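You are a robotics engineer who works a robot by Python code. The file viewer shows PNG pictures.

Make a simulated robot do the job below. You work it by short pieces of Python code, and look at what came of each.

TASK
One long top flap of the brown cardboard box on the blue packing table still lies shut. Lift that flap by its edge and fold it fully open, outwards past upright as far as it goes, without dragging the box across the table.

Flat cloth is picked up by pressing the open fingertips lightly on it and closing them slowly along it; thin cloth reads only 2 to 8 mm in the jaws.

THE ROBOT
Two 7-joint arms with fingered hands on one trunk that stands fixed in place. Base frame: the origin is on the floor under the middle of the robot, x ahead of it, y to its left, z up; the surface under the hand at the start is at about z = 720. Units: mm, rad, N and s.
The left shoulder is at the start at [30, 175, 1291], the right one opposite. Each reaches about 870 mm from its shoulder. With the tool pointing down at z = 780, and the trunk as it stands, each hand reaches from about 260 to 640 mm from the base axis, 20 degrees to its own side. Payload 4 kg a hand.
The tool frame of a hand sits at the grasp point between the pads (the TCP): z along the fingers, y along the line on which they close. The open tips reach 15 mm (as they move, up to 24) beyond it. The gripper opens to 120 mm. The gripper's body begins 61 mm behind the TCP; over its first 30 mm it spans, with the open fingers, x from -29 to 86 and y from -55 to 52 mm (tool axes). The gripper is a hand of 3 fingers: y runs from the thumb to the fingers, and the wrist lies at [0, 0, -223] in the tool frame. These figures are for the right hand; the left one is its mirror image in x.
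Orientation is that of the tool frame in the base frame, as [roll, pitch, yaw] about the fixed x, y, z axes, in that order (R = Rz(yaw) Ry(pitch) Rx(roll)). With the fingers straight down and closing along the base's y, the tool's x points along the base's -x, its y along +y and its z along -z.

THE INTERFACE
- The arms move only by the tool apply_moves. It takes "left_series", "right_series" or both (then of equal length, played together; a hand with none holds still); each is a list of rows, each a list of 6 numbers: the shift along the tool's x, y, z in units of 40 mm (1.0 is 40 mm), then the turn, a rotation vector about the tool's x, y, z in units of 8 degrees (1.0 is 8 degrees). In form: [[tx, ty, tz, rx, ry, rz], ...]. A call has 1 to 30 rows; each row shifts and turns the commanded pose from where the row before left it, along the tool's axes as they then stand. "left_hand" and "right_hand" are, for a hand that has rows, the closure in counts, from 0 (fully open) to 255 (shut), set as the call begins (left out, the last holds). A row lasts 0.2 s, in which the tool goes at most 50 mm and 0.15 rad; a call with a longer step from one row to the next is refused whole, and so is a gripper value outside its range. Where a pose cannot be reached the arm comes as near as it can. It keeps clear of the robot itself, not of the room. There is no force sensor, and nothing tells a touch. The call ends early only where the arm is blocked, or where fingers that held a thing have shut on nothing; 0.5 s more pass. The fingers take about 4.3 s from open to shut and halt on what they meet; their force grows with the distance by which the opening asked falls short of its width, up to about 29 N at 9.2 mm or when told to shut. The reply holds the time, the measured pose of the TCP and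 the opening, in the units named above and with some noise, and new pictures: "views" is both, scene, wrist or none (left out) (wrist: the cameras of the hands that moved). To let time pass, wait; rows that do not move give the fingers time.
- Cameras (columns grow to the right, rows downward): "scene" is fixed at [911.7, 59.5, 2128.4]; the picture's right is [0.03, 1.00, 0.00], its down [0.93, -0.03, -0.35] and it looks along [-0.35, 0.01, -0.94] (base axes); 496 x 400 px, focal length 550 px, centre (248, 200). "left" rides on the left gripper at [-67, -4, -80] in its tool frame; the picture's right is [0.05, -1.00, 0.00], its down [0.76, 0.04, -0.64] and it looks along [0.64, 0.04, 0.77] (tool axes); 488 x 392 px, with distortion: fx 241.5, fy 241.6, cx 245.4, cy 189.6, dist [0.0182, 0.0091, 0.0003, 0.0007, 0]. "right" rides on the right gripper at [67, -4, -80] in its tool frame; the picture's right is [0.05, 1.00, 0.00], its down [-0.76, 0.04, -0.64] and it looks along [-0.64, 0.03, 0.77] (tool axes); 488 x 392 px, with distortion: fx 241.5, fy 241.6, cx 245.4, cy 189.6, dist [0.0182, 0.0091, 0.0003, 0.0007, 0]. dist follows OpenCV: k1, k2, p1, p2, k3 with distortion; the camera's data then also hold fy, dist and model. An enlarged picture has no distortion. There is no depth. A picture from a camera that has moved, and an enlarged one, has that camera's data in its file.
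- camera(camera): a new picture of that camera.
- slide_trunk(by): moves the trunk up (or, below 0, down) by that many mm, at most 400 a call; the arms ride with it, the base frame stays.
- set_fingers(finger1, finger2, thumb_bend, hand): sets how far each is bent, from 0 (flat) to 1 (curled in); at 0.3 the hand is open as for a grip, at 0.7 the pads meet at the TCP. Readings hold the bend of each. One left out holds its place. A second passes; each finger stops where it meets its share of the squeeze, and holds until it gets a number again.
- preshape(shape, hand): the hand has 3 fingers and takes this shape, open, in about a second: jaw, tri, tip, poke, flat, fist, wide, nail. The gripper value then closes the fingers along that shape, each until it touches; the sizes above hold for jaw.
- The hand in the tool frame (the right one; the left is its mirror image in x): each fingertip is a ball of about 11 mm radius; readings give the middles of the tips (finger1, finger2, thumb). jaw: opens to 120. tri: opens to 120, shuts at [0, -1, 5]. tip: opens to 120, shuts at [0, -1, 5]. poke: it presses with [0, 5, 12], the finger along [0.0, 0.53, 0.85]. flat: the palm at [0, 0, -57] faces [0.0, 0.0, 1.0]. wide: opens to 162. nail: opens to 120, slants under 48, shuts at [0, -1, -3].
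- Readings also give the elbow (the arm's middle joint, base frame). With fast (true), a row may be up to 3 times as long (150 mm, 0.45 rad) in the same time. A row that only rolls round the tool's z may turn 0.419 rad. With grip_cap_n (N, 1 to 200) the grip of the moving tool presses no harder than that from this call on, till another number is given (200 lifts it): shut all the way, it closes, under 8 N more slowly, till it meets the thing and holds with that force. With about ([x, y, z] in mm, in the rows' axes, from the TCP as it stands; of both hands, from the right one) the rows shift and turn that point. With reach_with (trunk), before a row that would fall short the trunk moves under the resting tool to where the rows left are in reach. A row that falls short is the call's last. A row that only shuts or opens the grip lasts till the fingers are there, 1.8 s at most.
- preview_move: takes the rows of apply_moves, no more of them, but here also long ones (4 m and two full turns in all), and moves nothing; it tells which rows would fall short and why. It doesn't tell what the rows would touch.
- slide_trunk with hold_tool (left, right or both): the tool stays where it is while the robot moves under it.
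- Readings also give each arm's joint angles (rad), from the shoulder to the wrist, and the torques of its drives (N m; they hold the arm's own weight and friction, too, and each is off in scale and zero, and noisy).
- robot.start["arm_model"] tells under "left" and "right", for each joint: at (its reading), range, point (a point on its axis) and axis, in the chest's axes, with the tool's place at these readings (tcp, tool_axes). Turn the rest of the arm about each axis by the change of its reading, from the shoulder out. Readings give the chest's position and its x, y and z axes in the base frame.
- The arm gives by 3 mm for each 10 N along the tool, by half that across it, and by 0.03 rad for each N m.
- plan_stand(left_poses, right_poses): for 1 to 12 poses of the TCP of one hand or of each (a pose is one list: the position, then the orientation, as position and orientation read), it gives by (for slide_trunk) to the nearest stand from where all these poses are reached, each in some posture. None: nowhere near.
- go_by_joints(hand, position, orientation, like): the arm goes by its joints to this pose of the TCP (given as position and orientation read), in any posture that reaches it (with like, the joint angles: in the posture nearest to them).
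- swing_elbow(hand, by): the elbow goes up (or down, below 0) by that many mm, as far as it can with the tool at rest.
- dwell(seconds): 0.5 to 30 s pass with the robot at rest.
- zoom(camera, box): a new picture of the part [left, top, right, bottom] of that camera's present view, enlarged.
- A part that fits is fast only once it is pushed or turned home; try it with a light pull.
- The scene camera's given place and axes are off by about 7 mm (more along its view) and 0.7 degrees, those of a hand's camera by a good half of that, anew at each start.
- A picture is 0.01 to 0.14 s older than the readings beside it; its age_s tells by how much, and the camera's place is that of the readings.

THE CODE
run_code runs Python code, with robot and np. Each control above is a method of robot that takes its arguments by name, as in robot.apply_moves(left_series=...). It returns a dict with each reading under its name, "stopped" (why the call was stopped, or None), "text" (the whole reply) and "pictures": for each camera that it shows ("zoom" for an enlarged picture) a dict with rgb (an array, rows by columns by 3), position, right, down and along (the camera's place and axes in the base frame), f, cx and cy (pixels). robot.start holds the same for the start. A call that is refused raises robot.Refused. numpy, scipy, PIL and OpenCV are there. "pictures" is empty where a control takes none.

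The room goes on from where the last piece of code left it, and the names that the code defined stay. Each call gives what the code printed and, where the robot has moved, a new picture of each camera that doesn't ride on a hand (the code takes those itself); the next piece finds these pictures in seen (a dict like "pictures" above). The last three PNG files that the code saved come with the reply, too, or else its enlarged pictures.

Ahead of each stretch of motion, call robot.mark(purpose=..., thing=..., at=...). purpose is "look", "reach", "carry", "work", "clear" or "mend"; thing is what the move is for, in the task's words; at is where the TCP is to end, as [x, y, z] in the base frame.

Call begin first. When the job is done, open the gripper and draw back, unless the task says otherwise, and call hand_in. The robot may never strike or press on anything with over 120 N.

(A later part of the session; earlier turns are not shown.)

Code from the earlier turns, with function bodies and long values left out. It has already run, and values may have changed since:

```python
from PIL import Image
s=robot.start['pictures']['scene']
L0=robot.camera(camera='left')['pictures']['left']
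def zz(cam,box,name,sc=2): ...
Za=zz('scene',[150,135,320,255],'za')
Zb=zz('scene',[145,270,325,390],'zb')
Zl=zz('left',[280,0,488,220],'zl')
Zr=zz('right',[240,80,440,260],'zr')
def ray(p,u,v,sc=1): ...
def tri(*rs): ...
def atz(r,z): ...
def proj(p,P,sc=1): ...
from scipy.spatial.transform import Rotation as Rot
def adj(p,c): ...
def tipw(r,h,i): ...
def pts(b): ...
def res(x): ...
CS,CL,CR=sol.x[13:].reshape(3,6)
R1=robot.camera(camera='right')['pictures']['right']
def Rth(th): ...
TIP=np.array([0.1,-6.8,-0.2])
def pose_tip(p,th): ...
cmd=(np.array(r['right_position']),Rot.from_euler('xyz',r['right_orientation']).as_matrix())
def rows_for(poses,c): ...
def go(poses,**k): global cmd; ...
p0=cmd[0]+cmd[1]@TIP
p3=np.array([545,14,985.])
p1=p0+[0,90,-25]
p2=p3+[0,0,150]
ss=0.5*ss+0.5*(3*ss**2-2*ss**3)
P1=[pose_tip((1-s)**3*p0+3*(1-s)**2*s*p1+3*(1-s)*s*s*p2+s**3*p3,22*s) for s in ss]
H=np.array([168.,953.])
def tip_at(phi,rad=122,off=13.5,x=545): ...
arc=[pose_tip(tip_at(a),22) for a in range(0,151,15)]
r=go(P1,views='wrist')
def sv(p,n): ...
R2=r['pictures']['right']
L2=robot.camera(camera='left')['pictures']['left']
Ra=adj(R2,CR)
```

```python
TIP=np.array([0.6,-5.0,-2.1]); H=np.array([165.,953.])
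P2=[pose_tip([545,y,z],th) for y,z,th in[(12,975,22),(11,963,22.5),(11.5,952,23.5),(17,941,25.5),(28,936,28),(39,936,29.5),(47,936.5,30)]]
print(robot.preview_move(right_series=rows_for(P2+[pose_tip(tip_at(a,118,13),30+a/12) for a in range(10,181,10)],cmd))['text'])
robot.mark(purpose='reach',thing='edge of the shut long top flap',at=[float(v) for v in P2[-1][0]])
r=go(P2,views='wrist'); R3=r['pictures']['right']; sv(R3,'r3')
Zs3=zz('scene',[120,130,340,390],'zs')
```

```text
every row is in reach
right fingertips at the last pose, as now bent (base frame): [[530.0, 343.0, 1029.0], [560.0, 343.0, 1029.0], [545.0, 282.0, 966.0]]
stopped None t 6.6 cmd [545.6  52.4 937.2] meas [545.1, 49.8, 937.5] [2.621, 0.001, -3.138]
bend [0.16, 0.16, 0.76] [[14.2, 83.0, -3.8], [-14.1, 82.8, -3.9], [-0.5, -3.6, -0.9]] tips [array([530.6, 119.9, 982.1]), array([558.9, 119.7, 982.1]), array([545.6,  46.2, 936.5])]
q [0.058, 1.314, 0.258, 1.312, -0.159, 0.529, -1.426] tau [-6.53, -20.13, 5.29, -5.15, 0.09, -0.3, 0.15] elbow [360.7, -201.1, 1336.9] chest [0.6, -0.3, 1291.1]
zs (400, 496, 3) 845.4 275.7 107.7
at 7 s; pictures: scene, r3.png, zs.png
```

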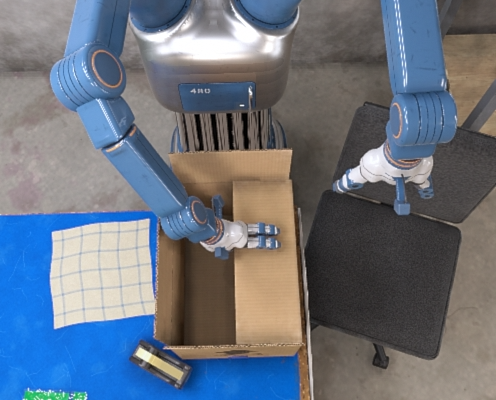

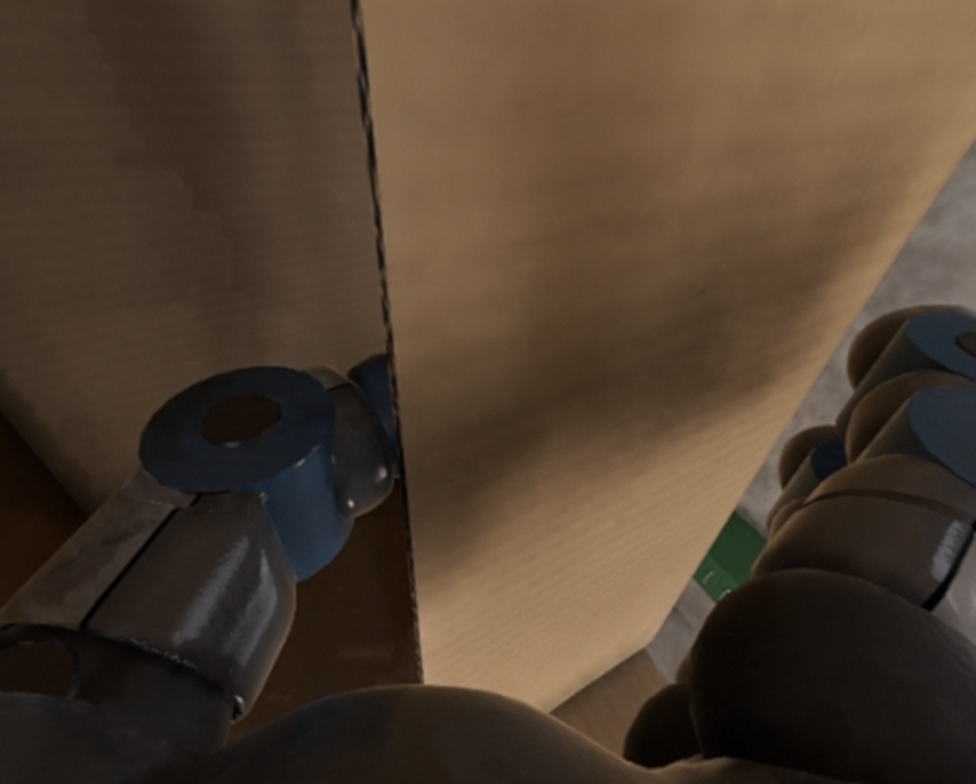

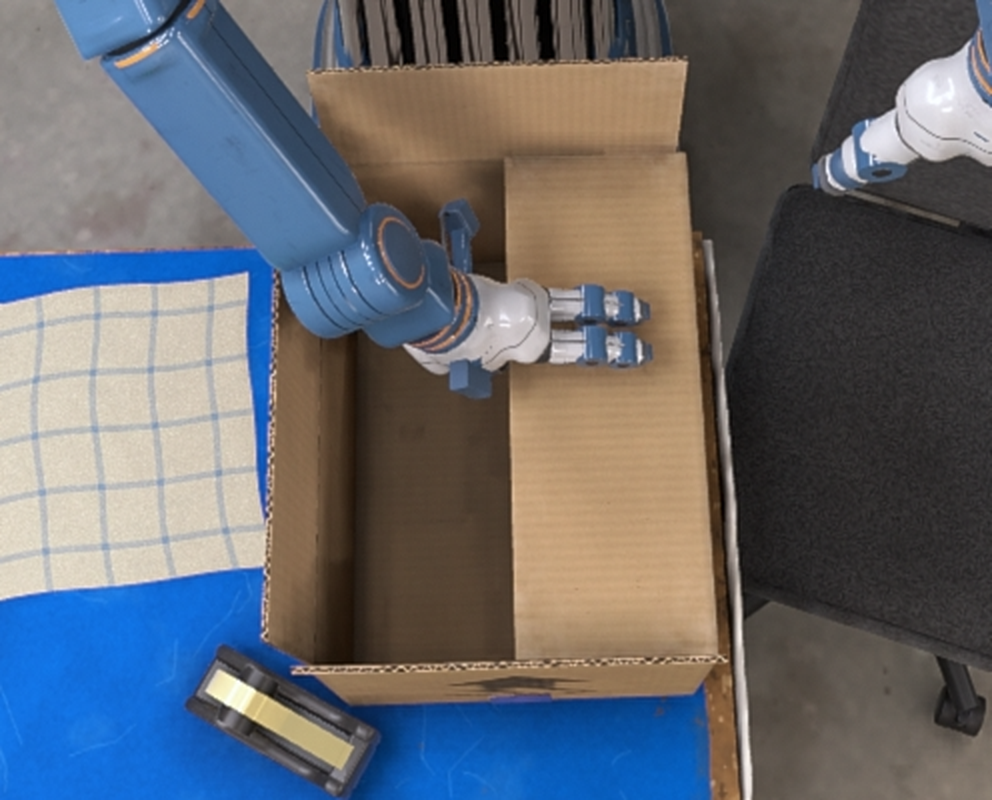

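```python
import cv2
BOXREF=[145,270,325,390]
def boxshift():
    p=robot.zoom(camera='scene',box=BOXREF)['pictures']['zoom']
    g=lambda a:cv2.resize(cv2.cvtColor(a,cv2.COLOR_RGB2GRAY),None,fx=4,fy=4,interpolation=cv2.INTER_CUBIC)
    A,B=g(Zb['rgb']),g(p['rgb']); out={}
    for n,(u,v),d in[('bottom R',(207,575),1365),('bottom L',(815,555),1365),('label',(512,560),1330),('flapR',(103,513),1020),('longR',(53,460),1020)]:
        u*=2;v*=2;w=40;m=60
        T=A[v-w:v+w,u-w:u+w];S=B[v-w-m:v+w+m,u-w-m:u+w+m]
        _,mx,_,loc=cv2.minMaxLoc(cv2.matchTemplate(S,T,cv2.TM_CCOEFF_NORMED))
        k=d/p['f']/4; out[n]=(round((loc[1]-m)*k,1),round((loc[0]-m)*k,1),round(mx,2))
    print('box shift dx,dy',out); return p
def arcpose(a,rad=118): return pose_tip(tip_at(a,rad,13),30+a/12)
P3=[arcpose(a) for a in [2,6,11,17,23,29,35,41,47,53,58,62]]
robot.mark(purpose='work',thing='long top flap of the cardboard box',at=[float(v) for v in P3[-1][0]])
r=go(P3,views='wrist'); R4=r['pictures']['right']; sv(R4,'r4')
Zs4=zz('scene',[120,130,340,390],'zs'); boxshift()
L4=robot.camera(camera='left')['pictures']['left']; sv(L4,'l4')
```

```text
stopped None t 9.5 cmd [ 545.6  103.4 1052.2] meas [544.3, 101.7, 1051.6] [2.529, -0.004, 3.141]
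bend [0.16, 0.16, 0.93] [[14.2, 83.0, -3.8], [-14.1, 82.8, -3.9], [0.4, -2.1, -5.9]] tips [array([ 530.3,  167.4, 1102.5]), array([ 558.6,  167.2, 1102.3]), array([ 543.9,   96.6, 1055.2])]
q [-0.03, 1.131, 0.323, 1.386, -0.054, 0.606, -1.358] tau [-5.58, -19.73, 5.58, -5.6, 0.1, -0.42, 0.11] elbow [345.6, -193.8, 1403.4] chest [0.3, 1.0, 1288.9]
zs (400, 496, 3) 845.4 275.7 107.7
box shift dx,dy {'bottom R': (0.0, 0.0, 1.0), 'bottom L': (0.0, 0.0, 1.0), 'label': (0.0, 0.0, 1.0), 'flapR': (0.0, 0.0, 1.0), 'longR': (0.0, 0.0, 1.0)}
at 10 s; pictures: scene, r4.png, zs.png, l4.png
```

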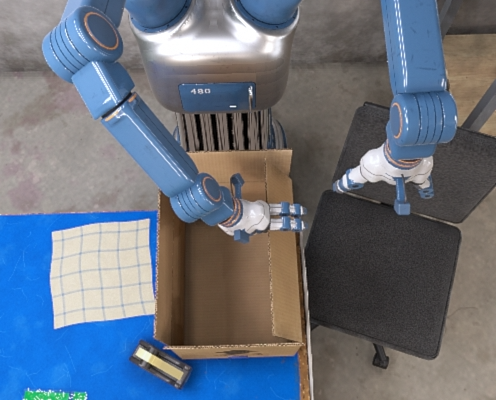

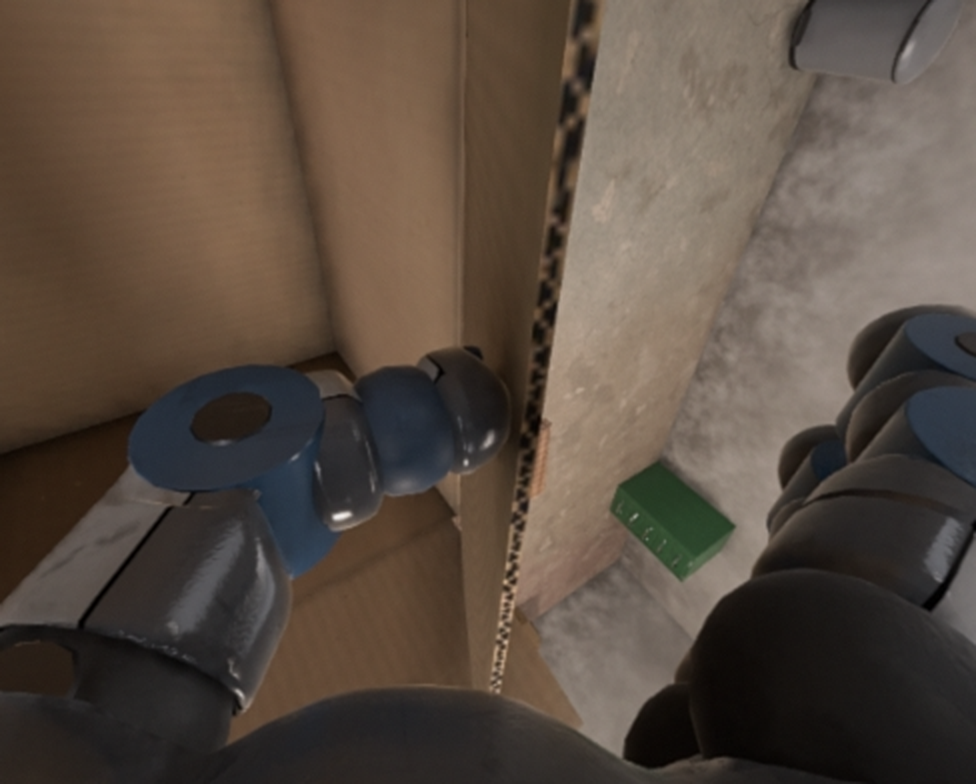

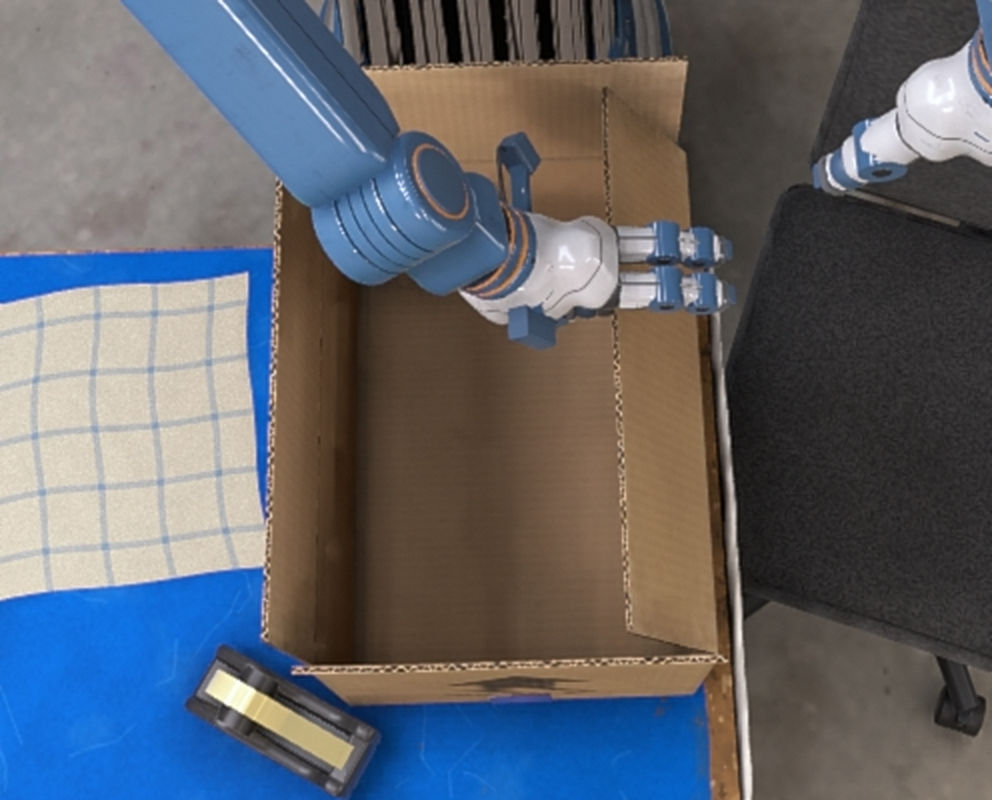

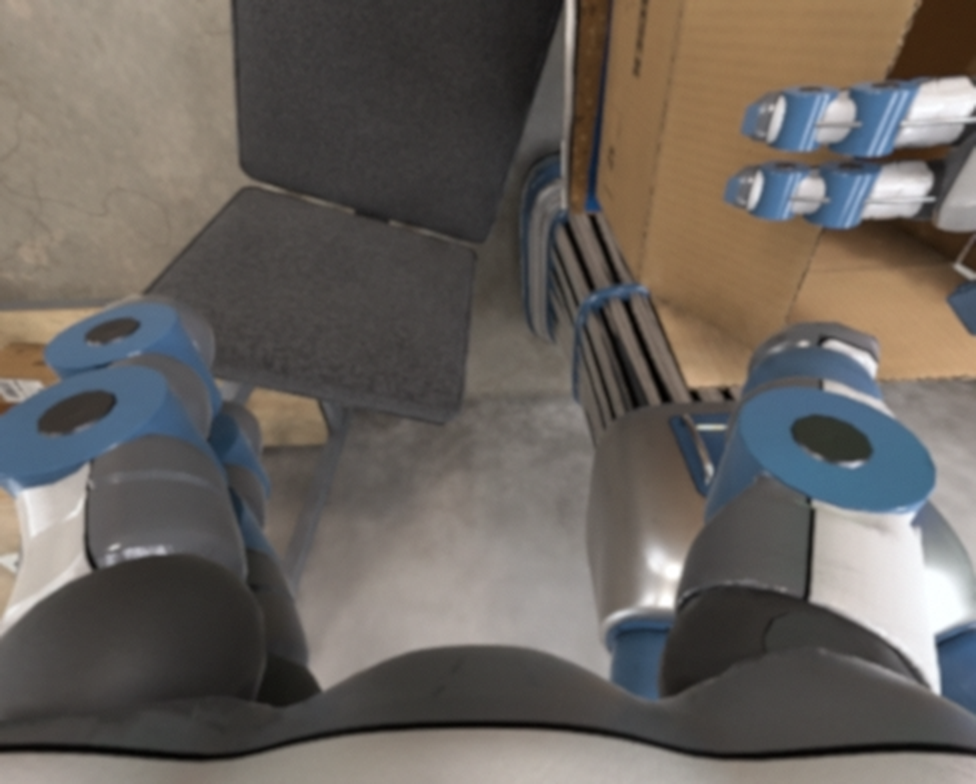

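```python
def flapang(Z,uvn,uvf):
    Za_=adj(Z,CS); out=[]
    for uv,x in((uvn,393.7),(uvf,765.)):
        if uv is None: continue
        aa=np.arange(0,200,.1); e=[np.linalg.norm(proj(Za_,[x,167-136*np.cos(np.radians(a)),953+136*np.sin(np.radians(a))],2)-uv) for a in aa]
        out.append((round(aa[np.argmin(e)],1),round(min(e),1)))
    return out
print(flapang(Zs4,(605,89),(629,630)))
TIP=np.array([0.4,-2.1,-5.9])
P4=[arcpose(a,rd) for a,rd in [(66,121),(71,120),(77,119.5),(83,119),(88,119),(92,119),(95,119)]]
robot.mark(purpose='work',thing='long top flap of the cardboard box',at=[float(v) for v in P4[-1][0]])
r=go(P4,views='wrist'); R5=r['pictures']['right']; sv(R5,'r5')
Zs5=zz('scene',[150,130,370,390],'zs'); boxshift()
L5=robot.camera(camera='left')['pictures']['left']; sv(L5,'l5')
```

```text
[(np.float64(62.7), np.float64(1.9)), (np.float64(62.3), np.float64(2.8))]
stopped None t 11.5 cmd [ 545.4  167.7 1069.3] meas [545.4, 166.7, 1069.2] [2.48, -0.005, -3.141]
bend [0.16, 0.16, 0.78] [[14.2, 83.0, -3.8], [-14.1, 82.8, -3.9], [0.2, -3.6, -1.7]] tips [array([ 531.4,  229.8, 1123.3]), array([ 559.7,  229.6, 1123.1]), array([ 545.2,  162.8, 1068.3])]
q [-0.133, 1.196, 0.346, 1.281, -0.037, 0.611, -1.29] tau [-4.91, -20.6, 5.76, -5.51, 0.19, -0.47, 0.13] elbow [347.6, -156.5, 1392.2] chest [0.3, 1.0, 1288.9]
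zs (400, 496, 3) 845.4 229.5 107.7
box shift dx,dy {'bottom R': (0.0, 0.0, 1.0), 'bottom L': (0.0, 0.0, 1.0), 'label': (0.0, 0.0, 1.0), 'flapR': (0.0, 0.0, 1.0), 'longR': (0.0, 0.0, 1.0)}
at 11 s; pictures: scene, r5.png, zs.png, l5.png
```

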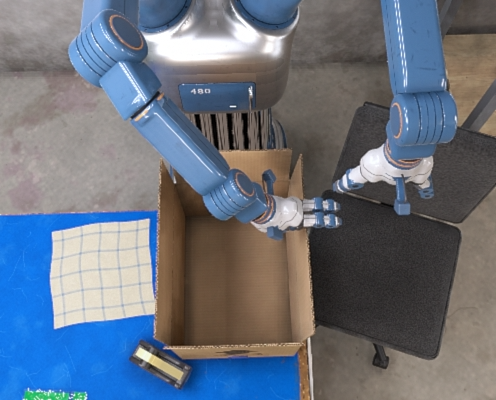

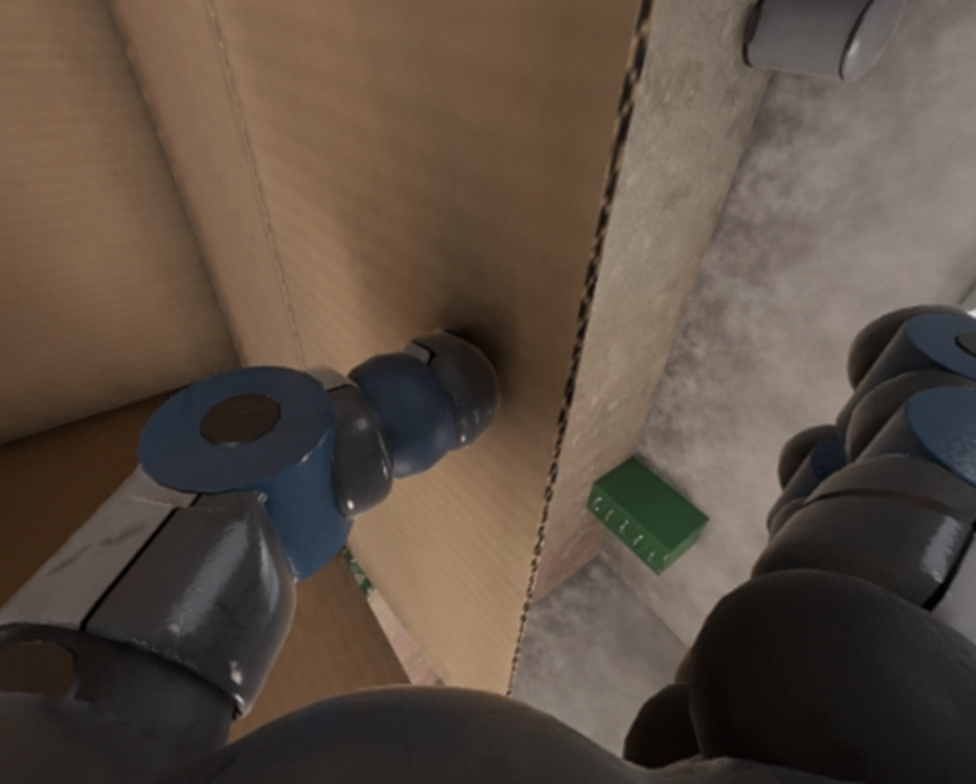

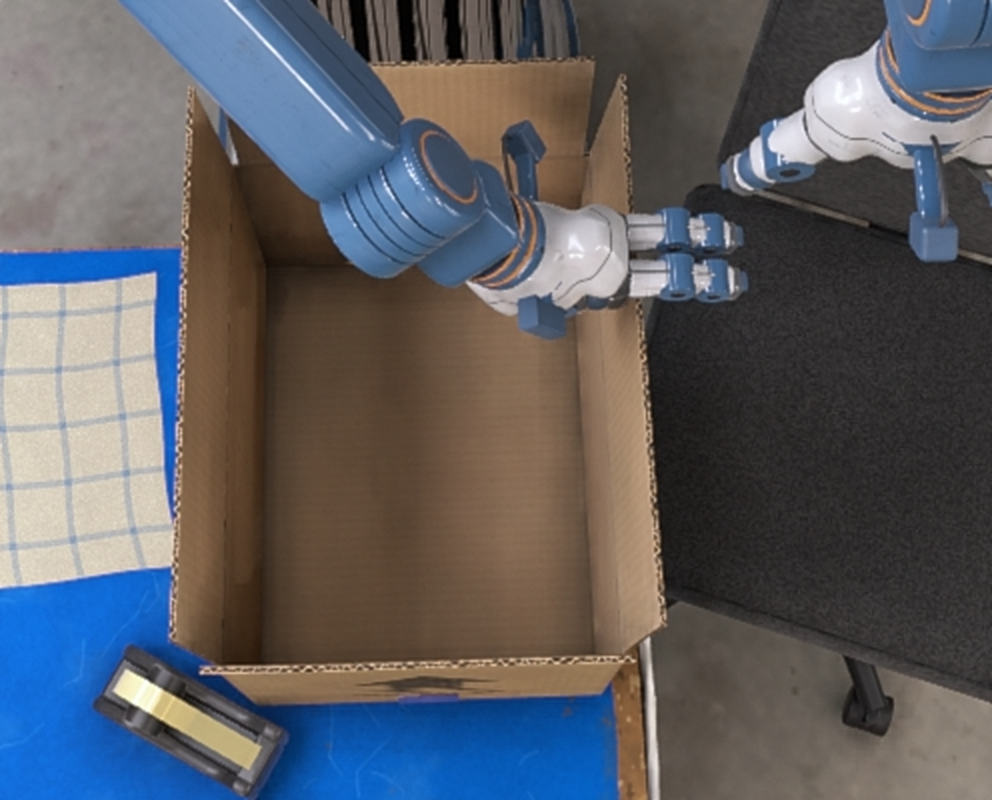

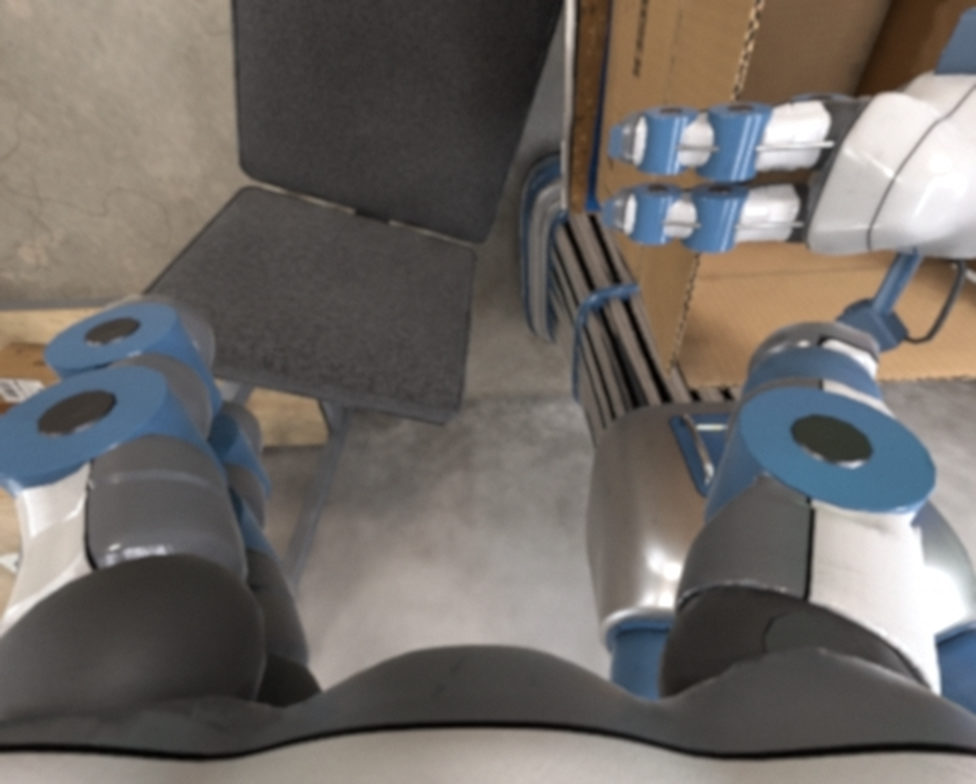

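```python
print(flapang(Zs5,(623,76),(664,624)))
TIP=np.array([0.3,-3.2,-3.0])
def boxshift():
    p=robot.zoom(camera='scene',box=BOXREF)['pictures']['zoom']
    g=lambda a:cv2.resize(cv2.cvtColor(a,cv2.COLOR_RGB2GRAY),None,fx=4,fy=4,interpolation=cv2.INTER_CUBIC)
    A,B=g(Zb['rgb']),g(p['rgb']); out={}
    for n,(u,v),d in[('bottom R',(207,575),1365),('bottom L',(815,555),1365),('label',(512,560),1330),('flapR',(103,513),1020),('longR',(53,460),1020)]:
        u*=2;v*=2;w=40;m=60
        T=A[v-w:v+w,u-w:u+w];S=B[v-w-m:v+w+m,u-w-m:u+w+m]
        _,mx,_,loc=cv2.minMaxLoc(cv2.matchTemplate(S,T,cv2.TM_CCOEFF_NORMED))
        k=d/p['f']/4; out[n]=(round((loc[1]-m)*k,1),round((loc[0]-m)*k,1),round(mx,2))
    print('box shift dx,dy',out); return max(max(abs(v[0]),abs(v[1])) for v in out.values())
ang=95
robot.mark(purpose='work',thing='long top flap of the cardboard box',at=[float(v) for v in arcpose(115)[0]])
while ang<115:
    r=go([arcpose(ang+2.5,118),arcpose(ang+5,118)]); ang+=5
    if boxshift()>0.5: break
print(ang)
Zs6=zz('scene',[150,130,370,390],'zs')
R6=robot.camera(camera='right')['pictures']['right']; sv(R6,'r6')
```

```text
[(np.float64(95.7), np.float64(1.5)), (np.float64(95.6), np.float64(1.2))]
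stopped None t 12.8 cmd [ 545.3  177.1 1071.1] meas [545.2, 175.6, 1071.6] [2.474, -0.003, 3.14]
bend [0.16, 0.16, 0.78] [[14.2, 83.0, -3.8], [-14.1, 82.8, -3.9], [0.2, -3.6, -1.7]] tips [array([ 531.3,  238.5, 1126. ]), array([ 559.6,  238.2, 1125.9]), array([ 545. ,  171.7, 1070.7])]
q [-0.143, 1.204, 0.351, 1.264, -0.033, 0.613, -1.283] tau [-6.35, -20.46, 5.74, -6.16, 0.13, -0.43, 0.13] elbow [348.1, -149.3, 1393.9] chest [0.3, 1.0, 1288.9]
box shift dx,dy {'bottom R': (0.0, 0.0, 1.0), 'bottom L': (0.0, 0.0, 1.0), 'label': (0.0, 0.0, 1.0), 'flapR': (0.0, 0.0, 1.0), 'longR': (0.0, 0.0, 1.0)}
stopped None t 13.7 cmd [ 545.3  187.4 1070. ] meas [544.2, 186.0, 1069.5] [2.465, -0.003, 3.14]
bend [0.16, 0.16, 0.78] [[14.2, 83.0, -3.8], [-14.1, 82.8, -3.9], [0.2, -3.6, -1.7]] tips [array([ 530.3,  248.4, 1124.5]), array([ 558.6,  248.1, 1124.3]), array([ 544. ,  182.1, 1068.6])]
q [-0.157, 1.223, 0.356, 1.243, -0.031, 0.609, -1.276] tau [-6.87, -20.27, 5.66, -6.41, 0.18, -0.35, 0.21] elbow [348.6, -145.1, 1386.8] chest [0.4, 0.8, 1288.9]
box shift dx,dy {'bottom R': (0.0, 0.0, 1.0), 'bottom L': (0.0, 0.0, 1.0), 'label': (0.0, 0.0, 1.0), 'flapR': (0.0, 0.0, 0.99), 'longR': (0.0, 0.0, 1.0)}
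stopped None t 14.3 cmd [ 545.3  197.5 1068. ] meas [543.8, 197.4, 1068.5] [2.465, -0.003, 3.14]
bend [0.16, 0.16, 0.78] [[14.2, 83.0, -3.8], [-14.1, 82.8, -3.9], [0.2, -3.6, -1.7]] tips [array([ 529.9,  259.8, 1123.5]), array([ 558.2,  259.5, 1123.3]), array([ 543.6,  193.5, 1067.6])]
q [-0.178, 1.244, 0.353, 1.218, -0.031, 0.609, -1.264] tau [-5.69, -20.5, 5.21, -5.72, 0.13, -0.53, 0.2] elbow [346.9, -134.7, 1386.0] chest [0.3, 1.2, 1288.9]
box shift dx,dy {'bottom R': (0.0, 0.0, 1.0), 'bottom L': (0.0, 0.0, 1.0), 'label': (0.0, 0.0, 1.0), 'flapR': (0.0, 0.0, 0.99), 'longR': (0.0, 0.0, 1.0)}
stopped None t 15.0 cmd [ 545.3  207.5 1065.2] meas [544.1, 206.6, 1066.1] [2.455, -0.004, 3.141]
bend [0.16, 0.16, 0.78] [[14.2, 83.0, -3.8], [-14.1, 82.8, -3.9], [0.2, -3.6, -1.7]] tips [array([ 530.2,  268.4, 1121.7]), array([ 558.5,  268.2, 1121.5]), array([ 543.9,  202.7, 1065.1])]
q [-0.19, 1.269, 0.356, 1.189, -0.03, 0.609, -1.262] tau [-6.32, -20.71, 5.55, -6.04, 0.1, -0.53, 0.19] elbow [349.0, -127.7, 1379.5] chest [0.3, 1.1, 1288.9]
box shift dx,dy {'bottom R': (0.0, 0.0, 1.0), 'bottom L': (0.0, 0.0, 1.0), 'label': (0.0, 0.0, 1.0), 'flapR': (0.0, 0.0, 0.99), 'longR': (0.0, 0.0, 1.0)}
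115
zs (400, 496, 3) 845.4 229.5 107.7
at 15 s; pictures: scene, zs.png, r6.png
```

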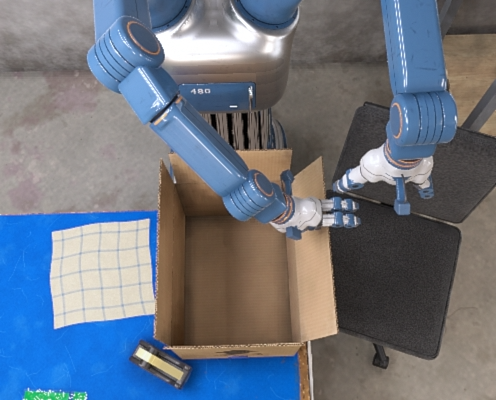

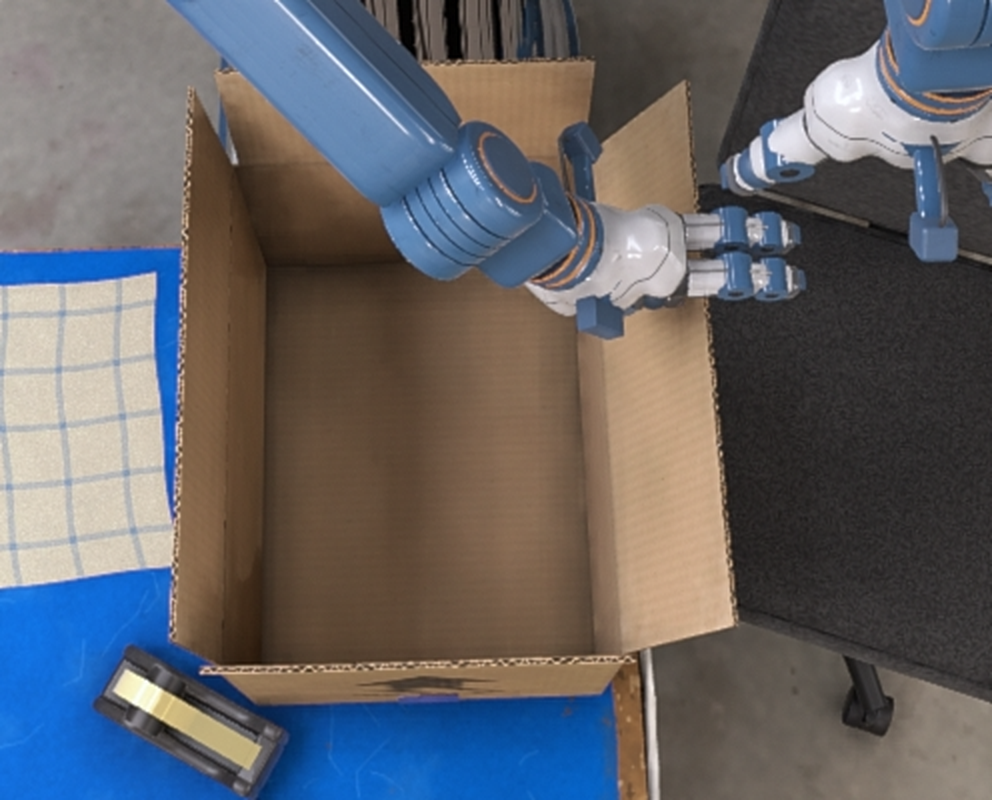

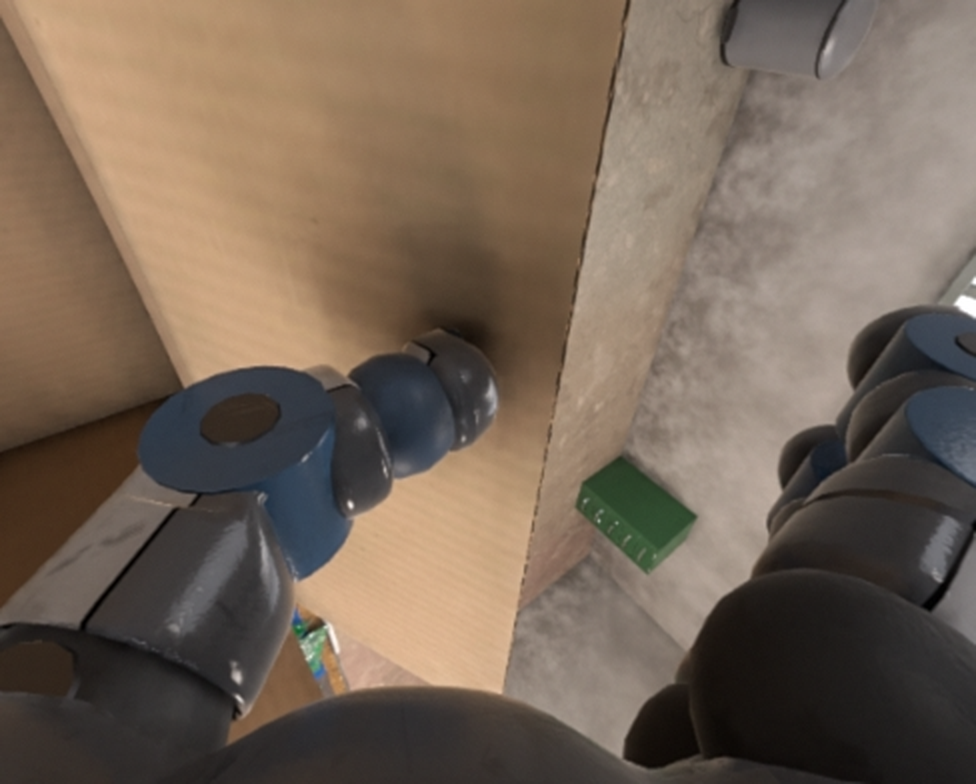

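```python
print(flapang(Zs6,(686,81),(736,625)))
robot.mark(purpose='work',thing='long top flap of the cardboard box',at=[float(v) for v in arcpose(140)[0]])
while ang<140:
    t0=np.array(r['right_fingertips'][2])
    r=go([arcpose(ang+2.5,118),arcpose(ang+5,118)]); ang+=5
    if boxshift()>0.5 or np.linalg.norm(np.array(r['right_fingertips'][2])-t0)>3 or r['stopped']: break
print(ang)
Zs7=zz('scene',[150,130,370,390],'zs')
R7=robot.camera(camera='right')['pictures']['right']; sv(R7,'r7')
```

```text
[(np.float64(115.4), np.float64(0.5)), (np.float64(115.6), np.float64(0.7))]
stopped None t 15.8 cmd [ 545.3  217.1 1061.4] meas [543.7, 217.6, 1062.5] [2.449, -0.006, 3.141]
bend [0.16, 0.16, 0.78] [[14.2, 83.0, -3.8], [-14.1, 82.8, -3.9], [0.2, -3.6, -1.7]] tips [array([ 529.9,  279.1, 1118.5]), array([ 558.2,  278.8, 1118.3]), array([ 543.5,  213.7, 1061.5])]
q [-0.202, 1.293, 0.361, 1.161, -0.028, 0.607, -1.258] tau [-6.18, -20.68, 5.11, -6.49, 0.14, -0.58, 0.17] elbow [354.0, -118.9, 1371.9] chest [0.4, 1.1, 1288.9]
box shift dx,dy {'bottom R': (0.0, 0.0, 1.0), 'bottom L': (0.0, 0.0, 1.0), 'label': (0.0, 0.0, 1.0), 'flapR': (0.0, 0.0, 0.99), 'longR': (0.0, 0.0, 1.0)}
stopped None t 16.6 cmd [ 545.3  226.4 1056.9] meas [543.9, 225.5, 1056.3] [2.44, -0.005, -3.14]
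bend [0.16, 0.16, 0.78] [[14.2, 83.0, -3.8], [-14.1, 82.8, -3.9], [0.2, -3.6, -1.7]] tips [array([ 529.9,  286.4, 1112.8]), array([ 558.2,  286.2, 1112.6]), array([ 543.7,  221.7, 1055.3])]
q [-0.211, 1.319, 0.365, 1.134, -0.026, 0.604, -1.258] tau [-6.24, -21.15, 5.03, -6.05, 0.13, -0.58, 0.16] elbow [350.9, -114.7, 1367.9] chest [0.3, 1.0, 1288.9]
box shift dx,dy {'bottom R': (0.0, 0.0, 1.0), 'bottom L': (0.0, 0.0, 1.0), 'label': (0.0, 0.0, 1.0), 'flapR': (0.0, 0.0, 0.99), 'longR': (0.0, 0.0, 1.0)}
stopped None t 17.2 cmd [ 545.3  235.3 1051.6] meas [545.0, 234.4, 1051.2] [2.429, -0.006, 3.141]
bend [0.16, 0.16, 0.78] [[14.2, 83.0, -3.8], [-14.1, 82.8, -3.9], [0.2, -3.6, -1.7]] tips [array([ 531.2,  294.7, 1108.4]), array([ 559.5,  294.5, 1108.2]), array([ 544.8,  230.6, 1050.1])]
q [-0.22, 1.347, 0.372, 1.105, -0.026, 0.602, -1.262] tau [-6.04, -21.4, 5.02, -5.99, 0.11, -0.54, 0.21] elbow [353.2, -110.4, 1359.4] chest [0.4, 0.9, 1288.9]
box shift dx,dy {'bottom R': (0.0, 0.0, 1.0), 'bottom L': (0.0, 0.0, 1.0), 'label': (0.0, 0.0, 1.0), 'flapR': (0.2, 0.0, 0.99), 'longR': (0.0, 0.0, 1.0)}
stopped None t 18.0 cmd [ 545.3  243.6 1045.5] meas [542.0, 243.0, 1046.0] [2.421, -0.005, -3.141]
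bend [0.16, 0.16, 0.78] [[14.2, 83.0, -3.8], [-14.1, 82.8, -3.9], [0.2, -3.6, -1.7]] tips [array([ 528.1,  302.9, 1103.7]), array([ 556.4,  302.7, 1103.5]), array([ 541.8,  239.2, 1044.9])]
q [-0.227, 1.374, 0.377, 1.082, -0.024, 0.595, -1.265] tau [-5.62, -21.03, 5.73, -6.0, 0.16, -0.55, 0.12] elbow [350.8, -103.2, 1351.1] chest [0.4, 0.8, 1288.9]
box shift dx,dy {'bottom R': (0.0, 0.0, 1.0), 'bottom L': (0.0, 0.0, 1.0), 'label': (0.0, 0.0, 1.0), 'flapR': (0.2, 0.0, 0.99), 'longR': (0.0, 0.0, 1.0)}
stopped None t 18.9 cmd [ 545.3  251.4 1038.7] meas [545.8, 249.7, 1037.3] [2.414, 0.0, 3.141]
bend [0.16, 0.16, 0.78] [[14.2, 83.0, -3.8], [-14.1, 82.8, -3.9], [0.2, -3.6, -1.7]] tips [array([ 531.6,  309.2, 1095.3]), array([ 559.9,  308.9, 1095.3]), array([ 545.6,  245.9, 1036.2])]
q [-0.232, 1.403, 0.382, 1.054, -0.026, 0.586, -1.274] tau [-6.69, -20.9, 4.92, -6.36, 0.16, -0.39, 0.18] elbow [352.5, -95.3, 1341.4] chest [0.4, 0.8, 1288.9]
box shift dx,dy {'bottom R': (0.0, 0.0, 1.0), 'bottom L': (0.0, 0.0, 1.0), 'label': (0.0, 0.0, 1.0), 'flapR': (0.2, 0.0, 0.99), 'longR': (0.0, 0.0, 1.0)}
140
zs (400, 496, 3) 845.4 229.5 107.7
at 19 s; pictures: scene, zs.png, r7.png
```

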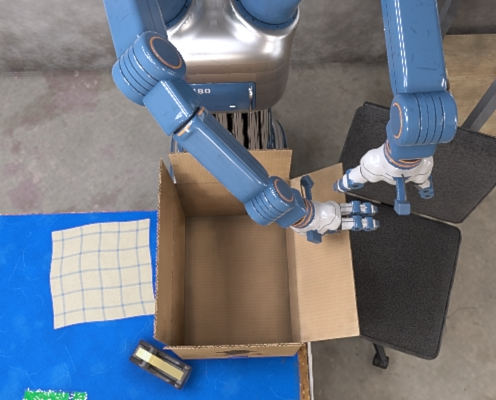

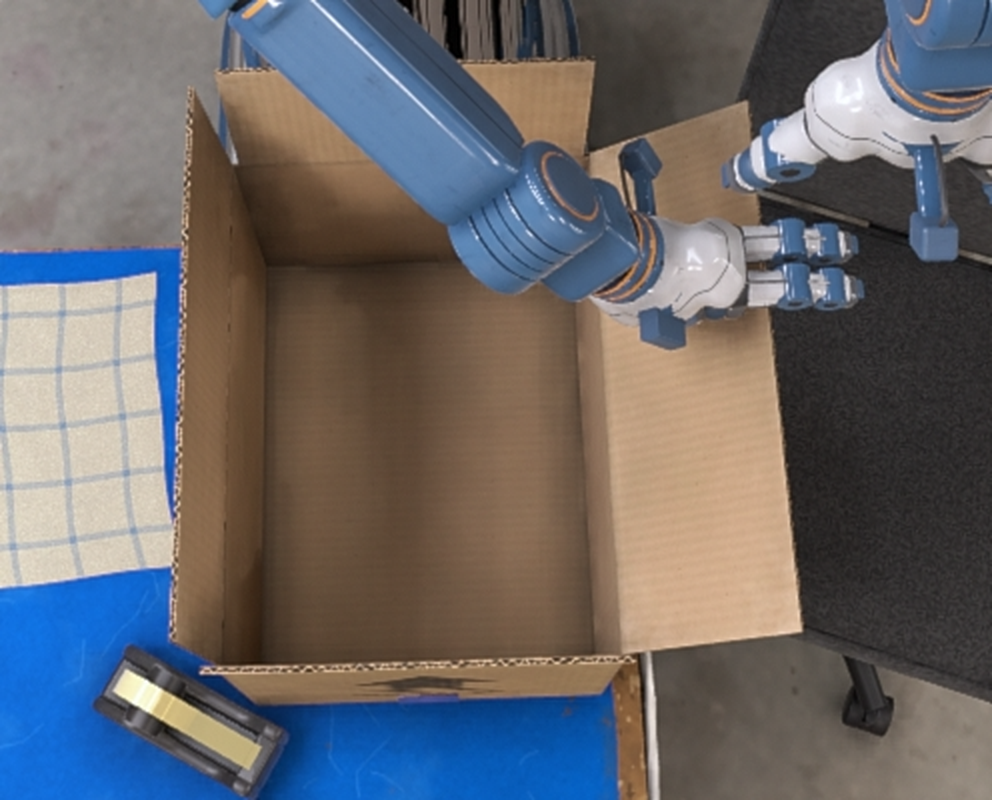

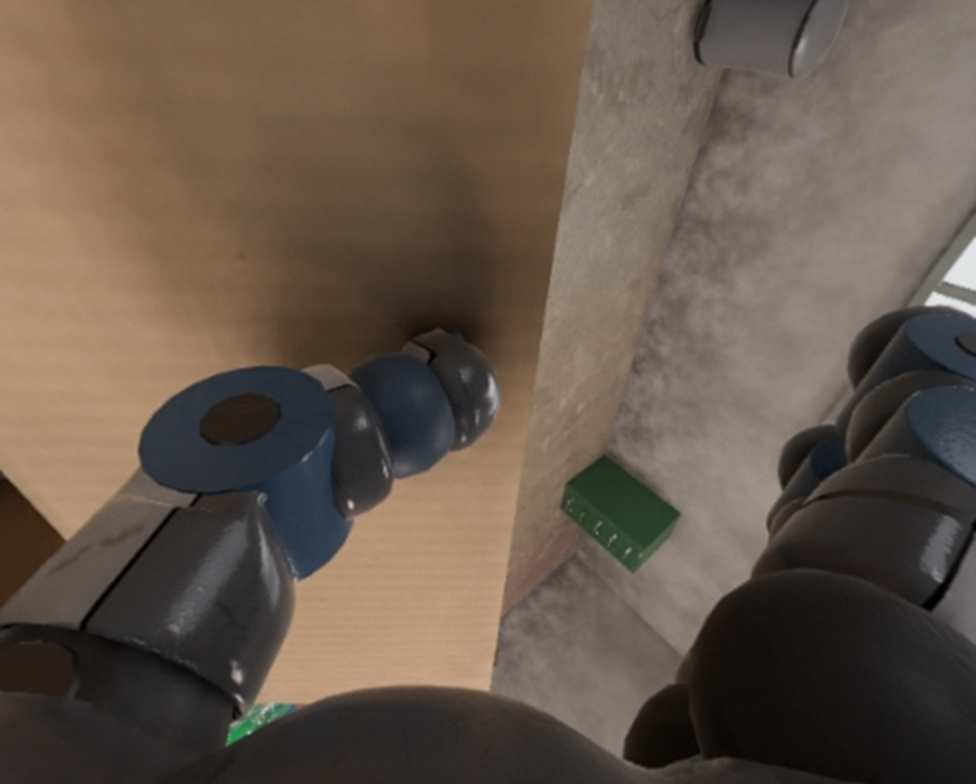

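```python
print(flapang(Zs7,(747,101),(802,631)))
S0=adj(s,CS); La=adj(L0,CL)
print('seat',tri(ray(S0,323,190),ray(La,485,243,2)),tri(ray(S0,461,227),ray(La,241,174,2)),'back top',tri(ray(S0,364,102),ray(La,452,418,2)))
def pose2(a,th,lean,rad=118,x=545):
    R=Rot.from_euler('y',-lean,degrees=True).as_matrix()@Rth(th)
    return (tip_at(a,rad,13,x)-R@TIP,R)
def sched(a):
    th=np.interp(a,[140,160,180,200,230],[41.7,34,19,0,-25]); lean=np.interp(a,[140,180,200,230],[0,12,20,28])
    return pose2(a,th,lean)
for a in (160,180,200,220):
    p,R=sched(a); print(a,p.round(),(p+R@[0,0,-223]).round())
print(robot.preview_move(right_series=rows_for([sched(a) for a in range(145,231,5)],cmd))['text'])
```

```text
[(np.float64(141.3), np.float64(1.1)), (np.float64(141.3), np.float64(0.7))]
seat (array([198.6, 325.5, 413.6]), [0.3, 0.3]) (array([358.5, 755.2, 440.6]), [3.7, 3.7]) back top (array([133.5, 379.5, 856.4]), [7.7, 7.7])
160 [ 545.  276. 1005.] [ 526.  151. 1189.]
180 [546. 287. 964.] [ 502.  214. 1171.]
200 [546. 284. 922.] [ 470.  284. 1132.]
220 [547. 266. 884.] [ 455.  330. 1077.]
right hand would fall short: row 12, 13, 14, 15, 16, 17, 18 (row 12: the arm is stretched; short by 11.0 mm and 0.087 rad; no clear posture reaches the last pose from here; with reach_with the robot looks for a place from which the rows are in reach)
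right fingertips at the last pose, as now bent (base frame): [[548.0, 328.0, 832.0], [575.0, 328.0, 847.0], [545.0, 249.0, 870.0]]
at 19 s; pictures: scene
```

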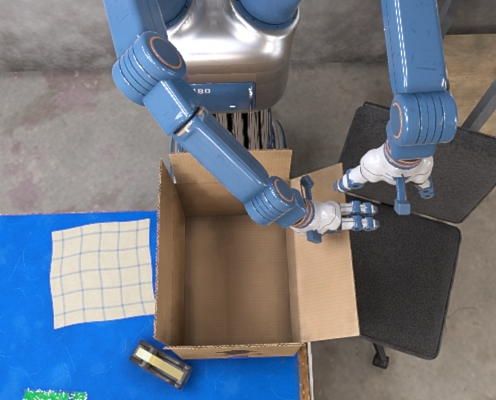

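```python
robot.mark(purpose='work',thing='long top flap of the cardboard box',at=[float(v) for v in sched(180)[0]])
while ang<180:
    t0=np.array(r['right_fingertips'][2])
    r=go([sched(ang+2.5),sched(ang+5)]); ang+=5
    if boxshift()>0.6 or np.linalg.norm(np.array(r['right_fingertips'][2])-t0)>3 or r['stopped']: break
print(ang)
Zs8=zz('scene',[150,130,370,390],'zs')
R8=robot.camera(camera='right')['pictures']['right']; sv(R8,'r8')
L8=robot.camera(camera='left')['pictures']['left']; sv(L8,'l8')
```

```text
stopped None t 19.7 cmd [ 545.3  258.6 1031.1] meas [543.1, 257.3, 1031.9] [2.445, 0.025, -3.139]
bend [0.16, 0.16, 0.78] [[14.2, 83.0, -3.8], [-14.1, 82.8, -3.9], [0.2, -3.6, -1.7]] tips [array([ 527.3,  318.5, 1087.7]), array([ 555.6,  318.3, 1088.4]), array([ 542.9,  253.4, 1030.9])]
q [-0.269, 1.415, 0.353, 1.035, -0.04, 0.574, -1.248] tau [-6.16, -21.39, 5.11, -5.8, 0.11, -0.6, 0.19] elbow [351.4, -86.1, 1340.5] chest [0.2, 1.1, 1288.9]
box shift dx,dy {'bottom R': (0.0, 0.0, 1.0), 'bottom L': (0.0, 0.0, 1.0), 'label': (0.0, 0.0, 1.0), 'flapR': (0.2, 0.0, 0.99), 'longR': (0.0, 0.0, 1.0)}
stopped None t 20.5 cmd [ 545.3  265.1 1022.9] meas [544.1, 263.6, 1023.4] [2.481, 0.052, -3.139]
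bend [0.16, 0.16, 0.79] [[14.2, 83.0, -3.8], [-14.1, 82.8, -3.9], [0.2, -3.6, -1.7]] tips [array([ 527. ,  326.8, 1076.5]), array([ 555.2,  326.6, 1077.9]), array([ 544. ,  259.7, 1022.5])]
q [-0.312, 1.435, 0.314, 1.011, -0.058, 0.56, -1.22] tau [-6.74, -20.92, 4.7, -6.13, 0.06, -0.64, 0.18] elbow [345.9, -73.9, 1340.9] chest [0.3, 0.6, 1288.9]
box shift dx,dy {'bottom R': (0.0, 0.0, 1.0), 'bottom L': (0.0, 0.0, 1.0), 'label': (0.0, 0.0, 1.0), 'flapR': (0.2, 0.3, 0.99), 'longR': (0.0, 0.3, 0.99)}
stopped None t 21.4 cmd [ 545.3  270.8 1014.1] meas [544.0, 269.7, 1015.7] [2.51, 0.078, 3.138]
bend [0.16, 0.16, 0.73] [[14.2, 83.0, -3.8], [-14.1, 82.8, -3.9], [-0.3, -4.9, 0.1]] tips [array([ 526. ,  334.5, 1066.5]), array([ 554.2,  334.2, 1068.7]), array([ 544.5,  265.8, 1012.8])]
q [-0.351, 1.452, 0.278, 0.988, -0.07, 0.543, -1.187] tau [-5.42, -20.1, 3.56, -5.61, -0.18, -0.47, 0.2] elbow [340.1, -57.9, 1336.4] chest [-0.1, 0.7, 1288.9]
box shift dx,dy {'bottom R': (1.1, 3.4, 0.97), 'bottom L': (-0.2, 2.3, 0.98), 'label': (-0.9, 3.3, 0.96), 'flapR': (-7.2, -8.9, 0.48), 'longR': (-2.7, 3.7, 0.72)}
155
zs (400, 496, 3) 845.4 229.5 107.7
at 21 s; pictures: scene, zs.png, r8.png, l8.png
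```

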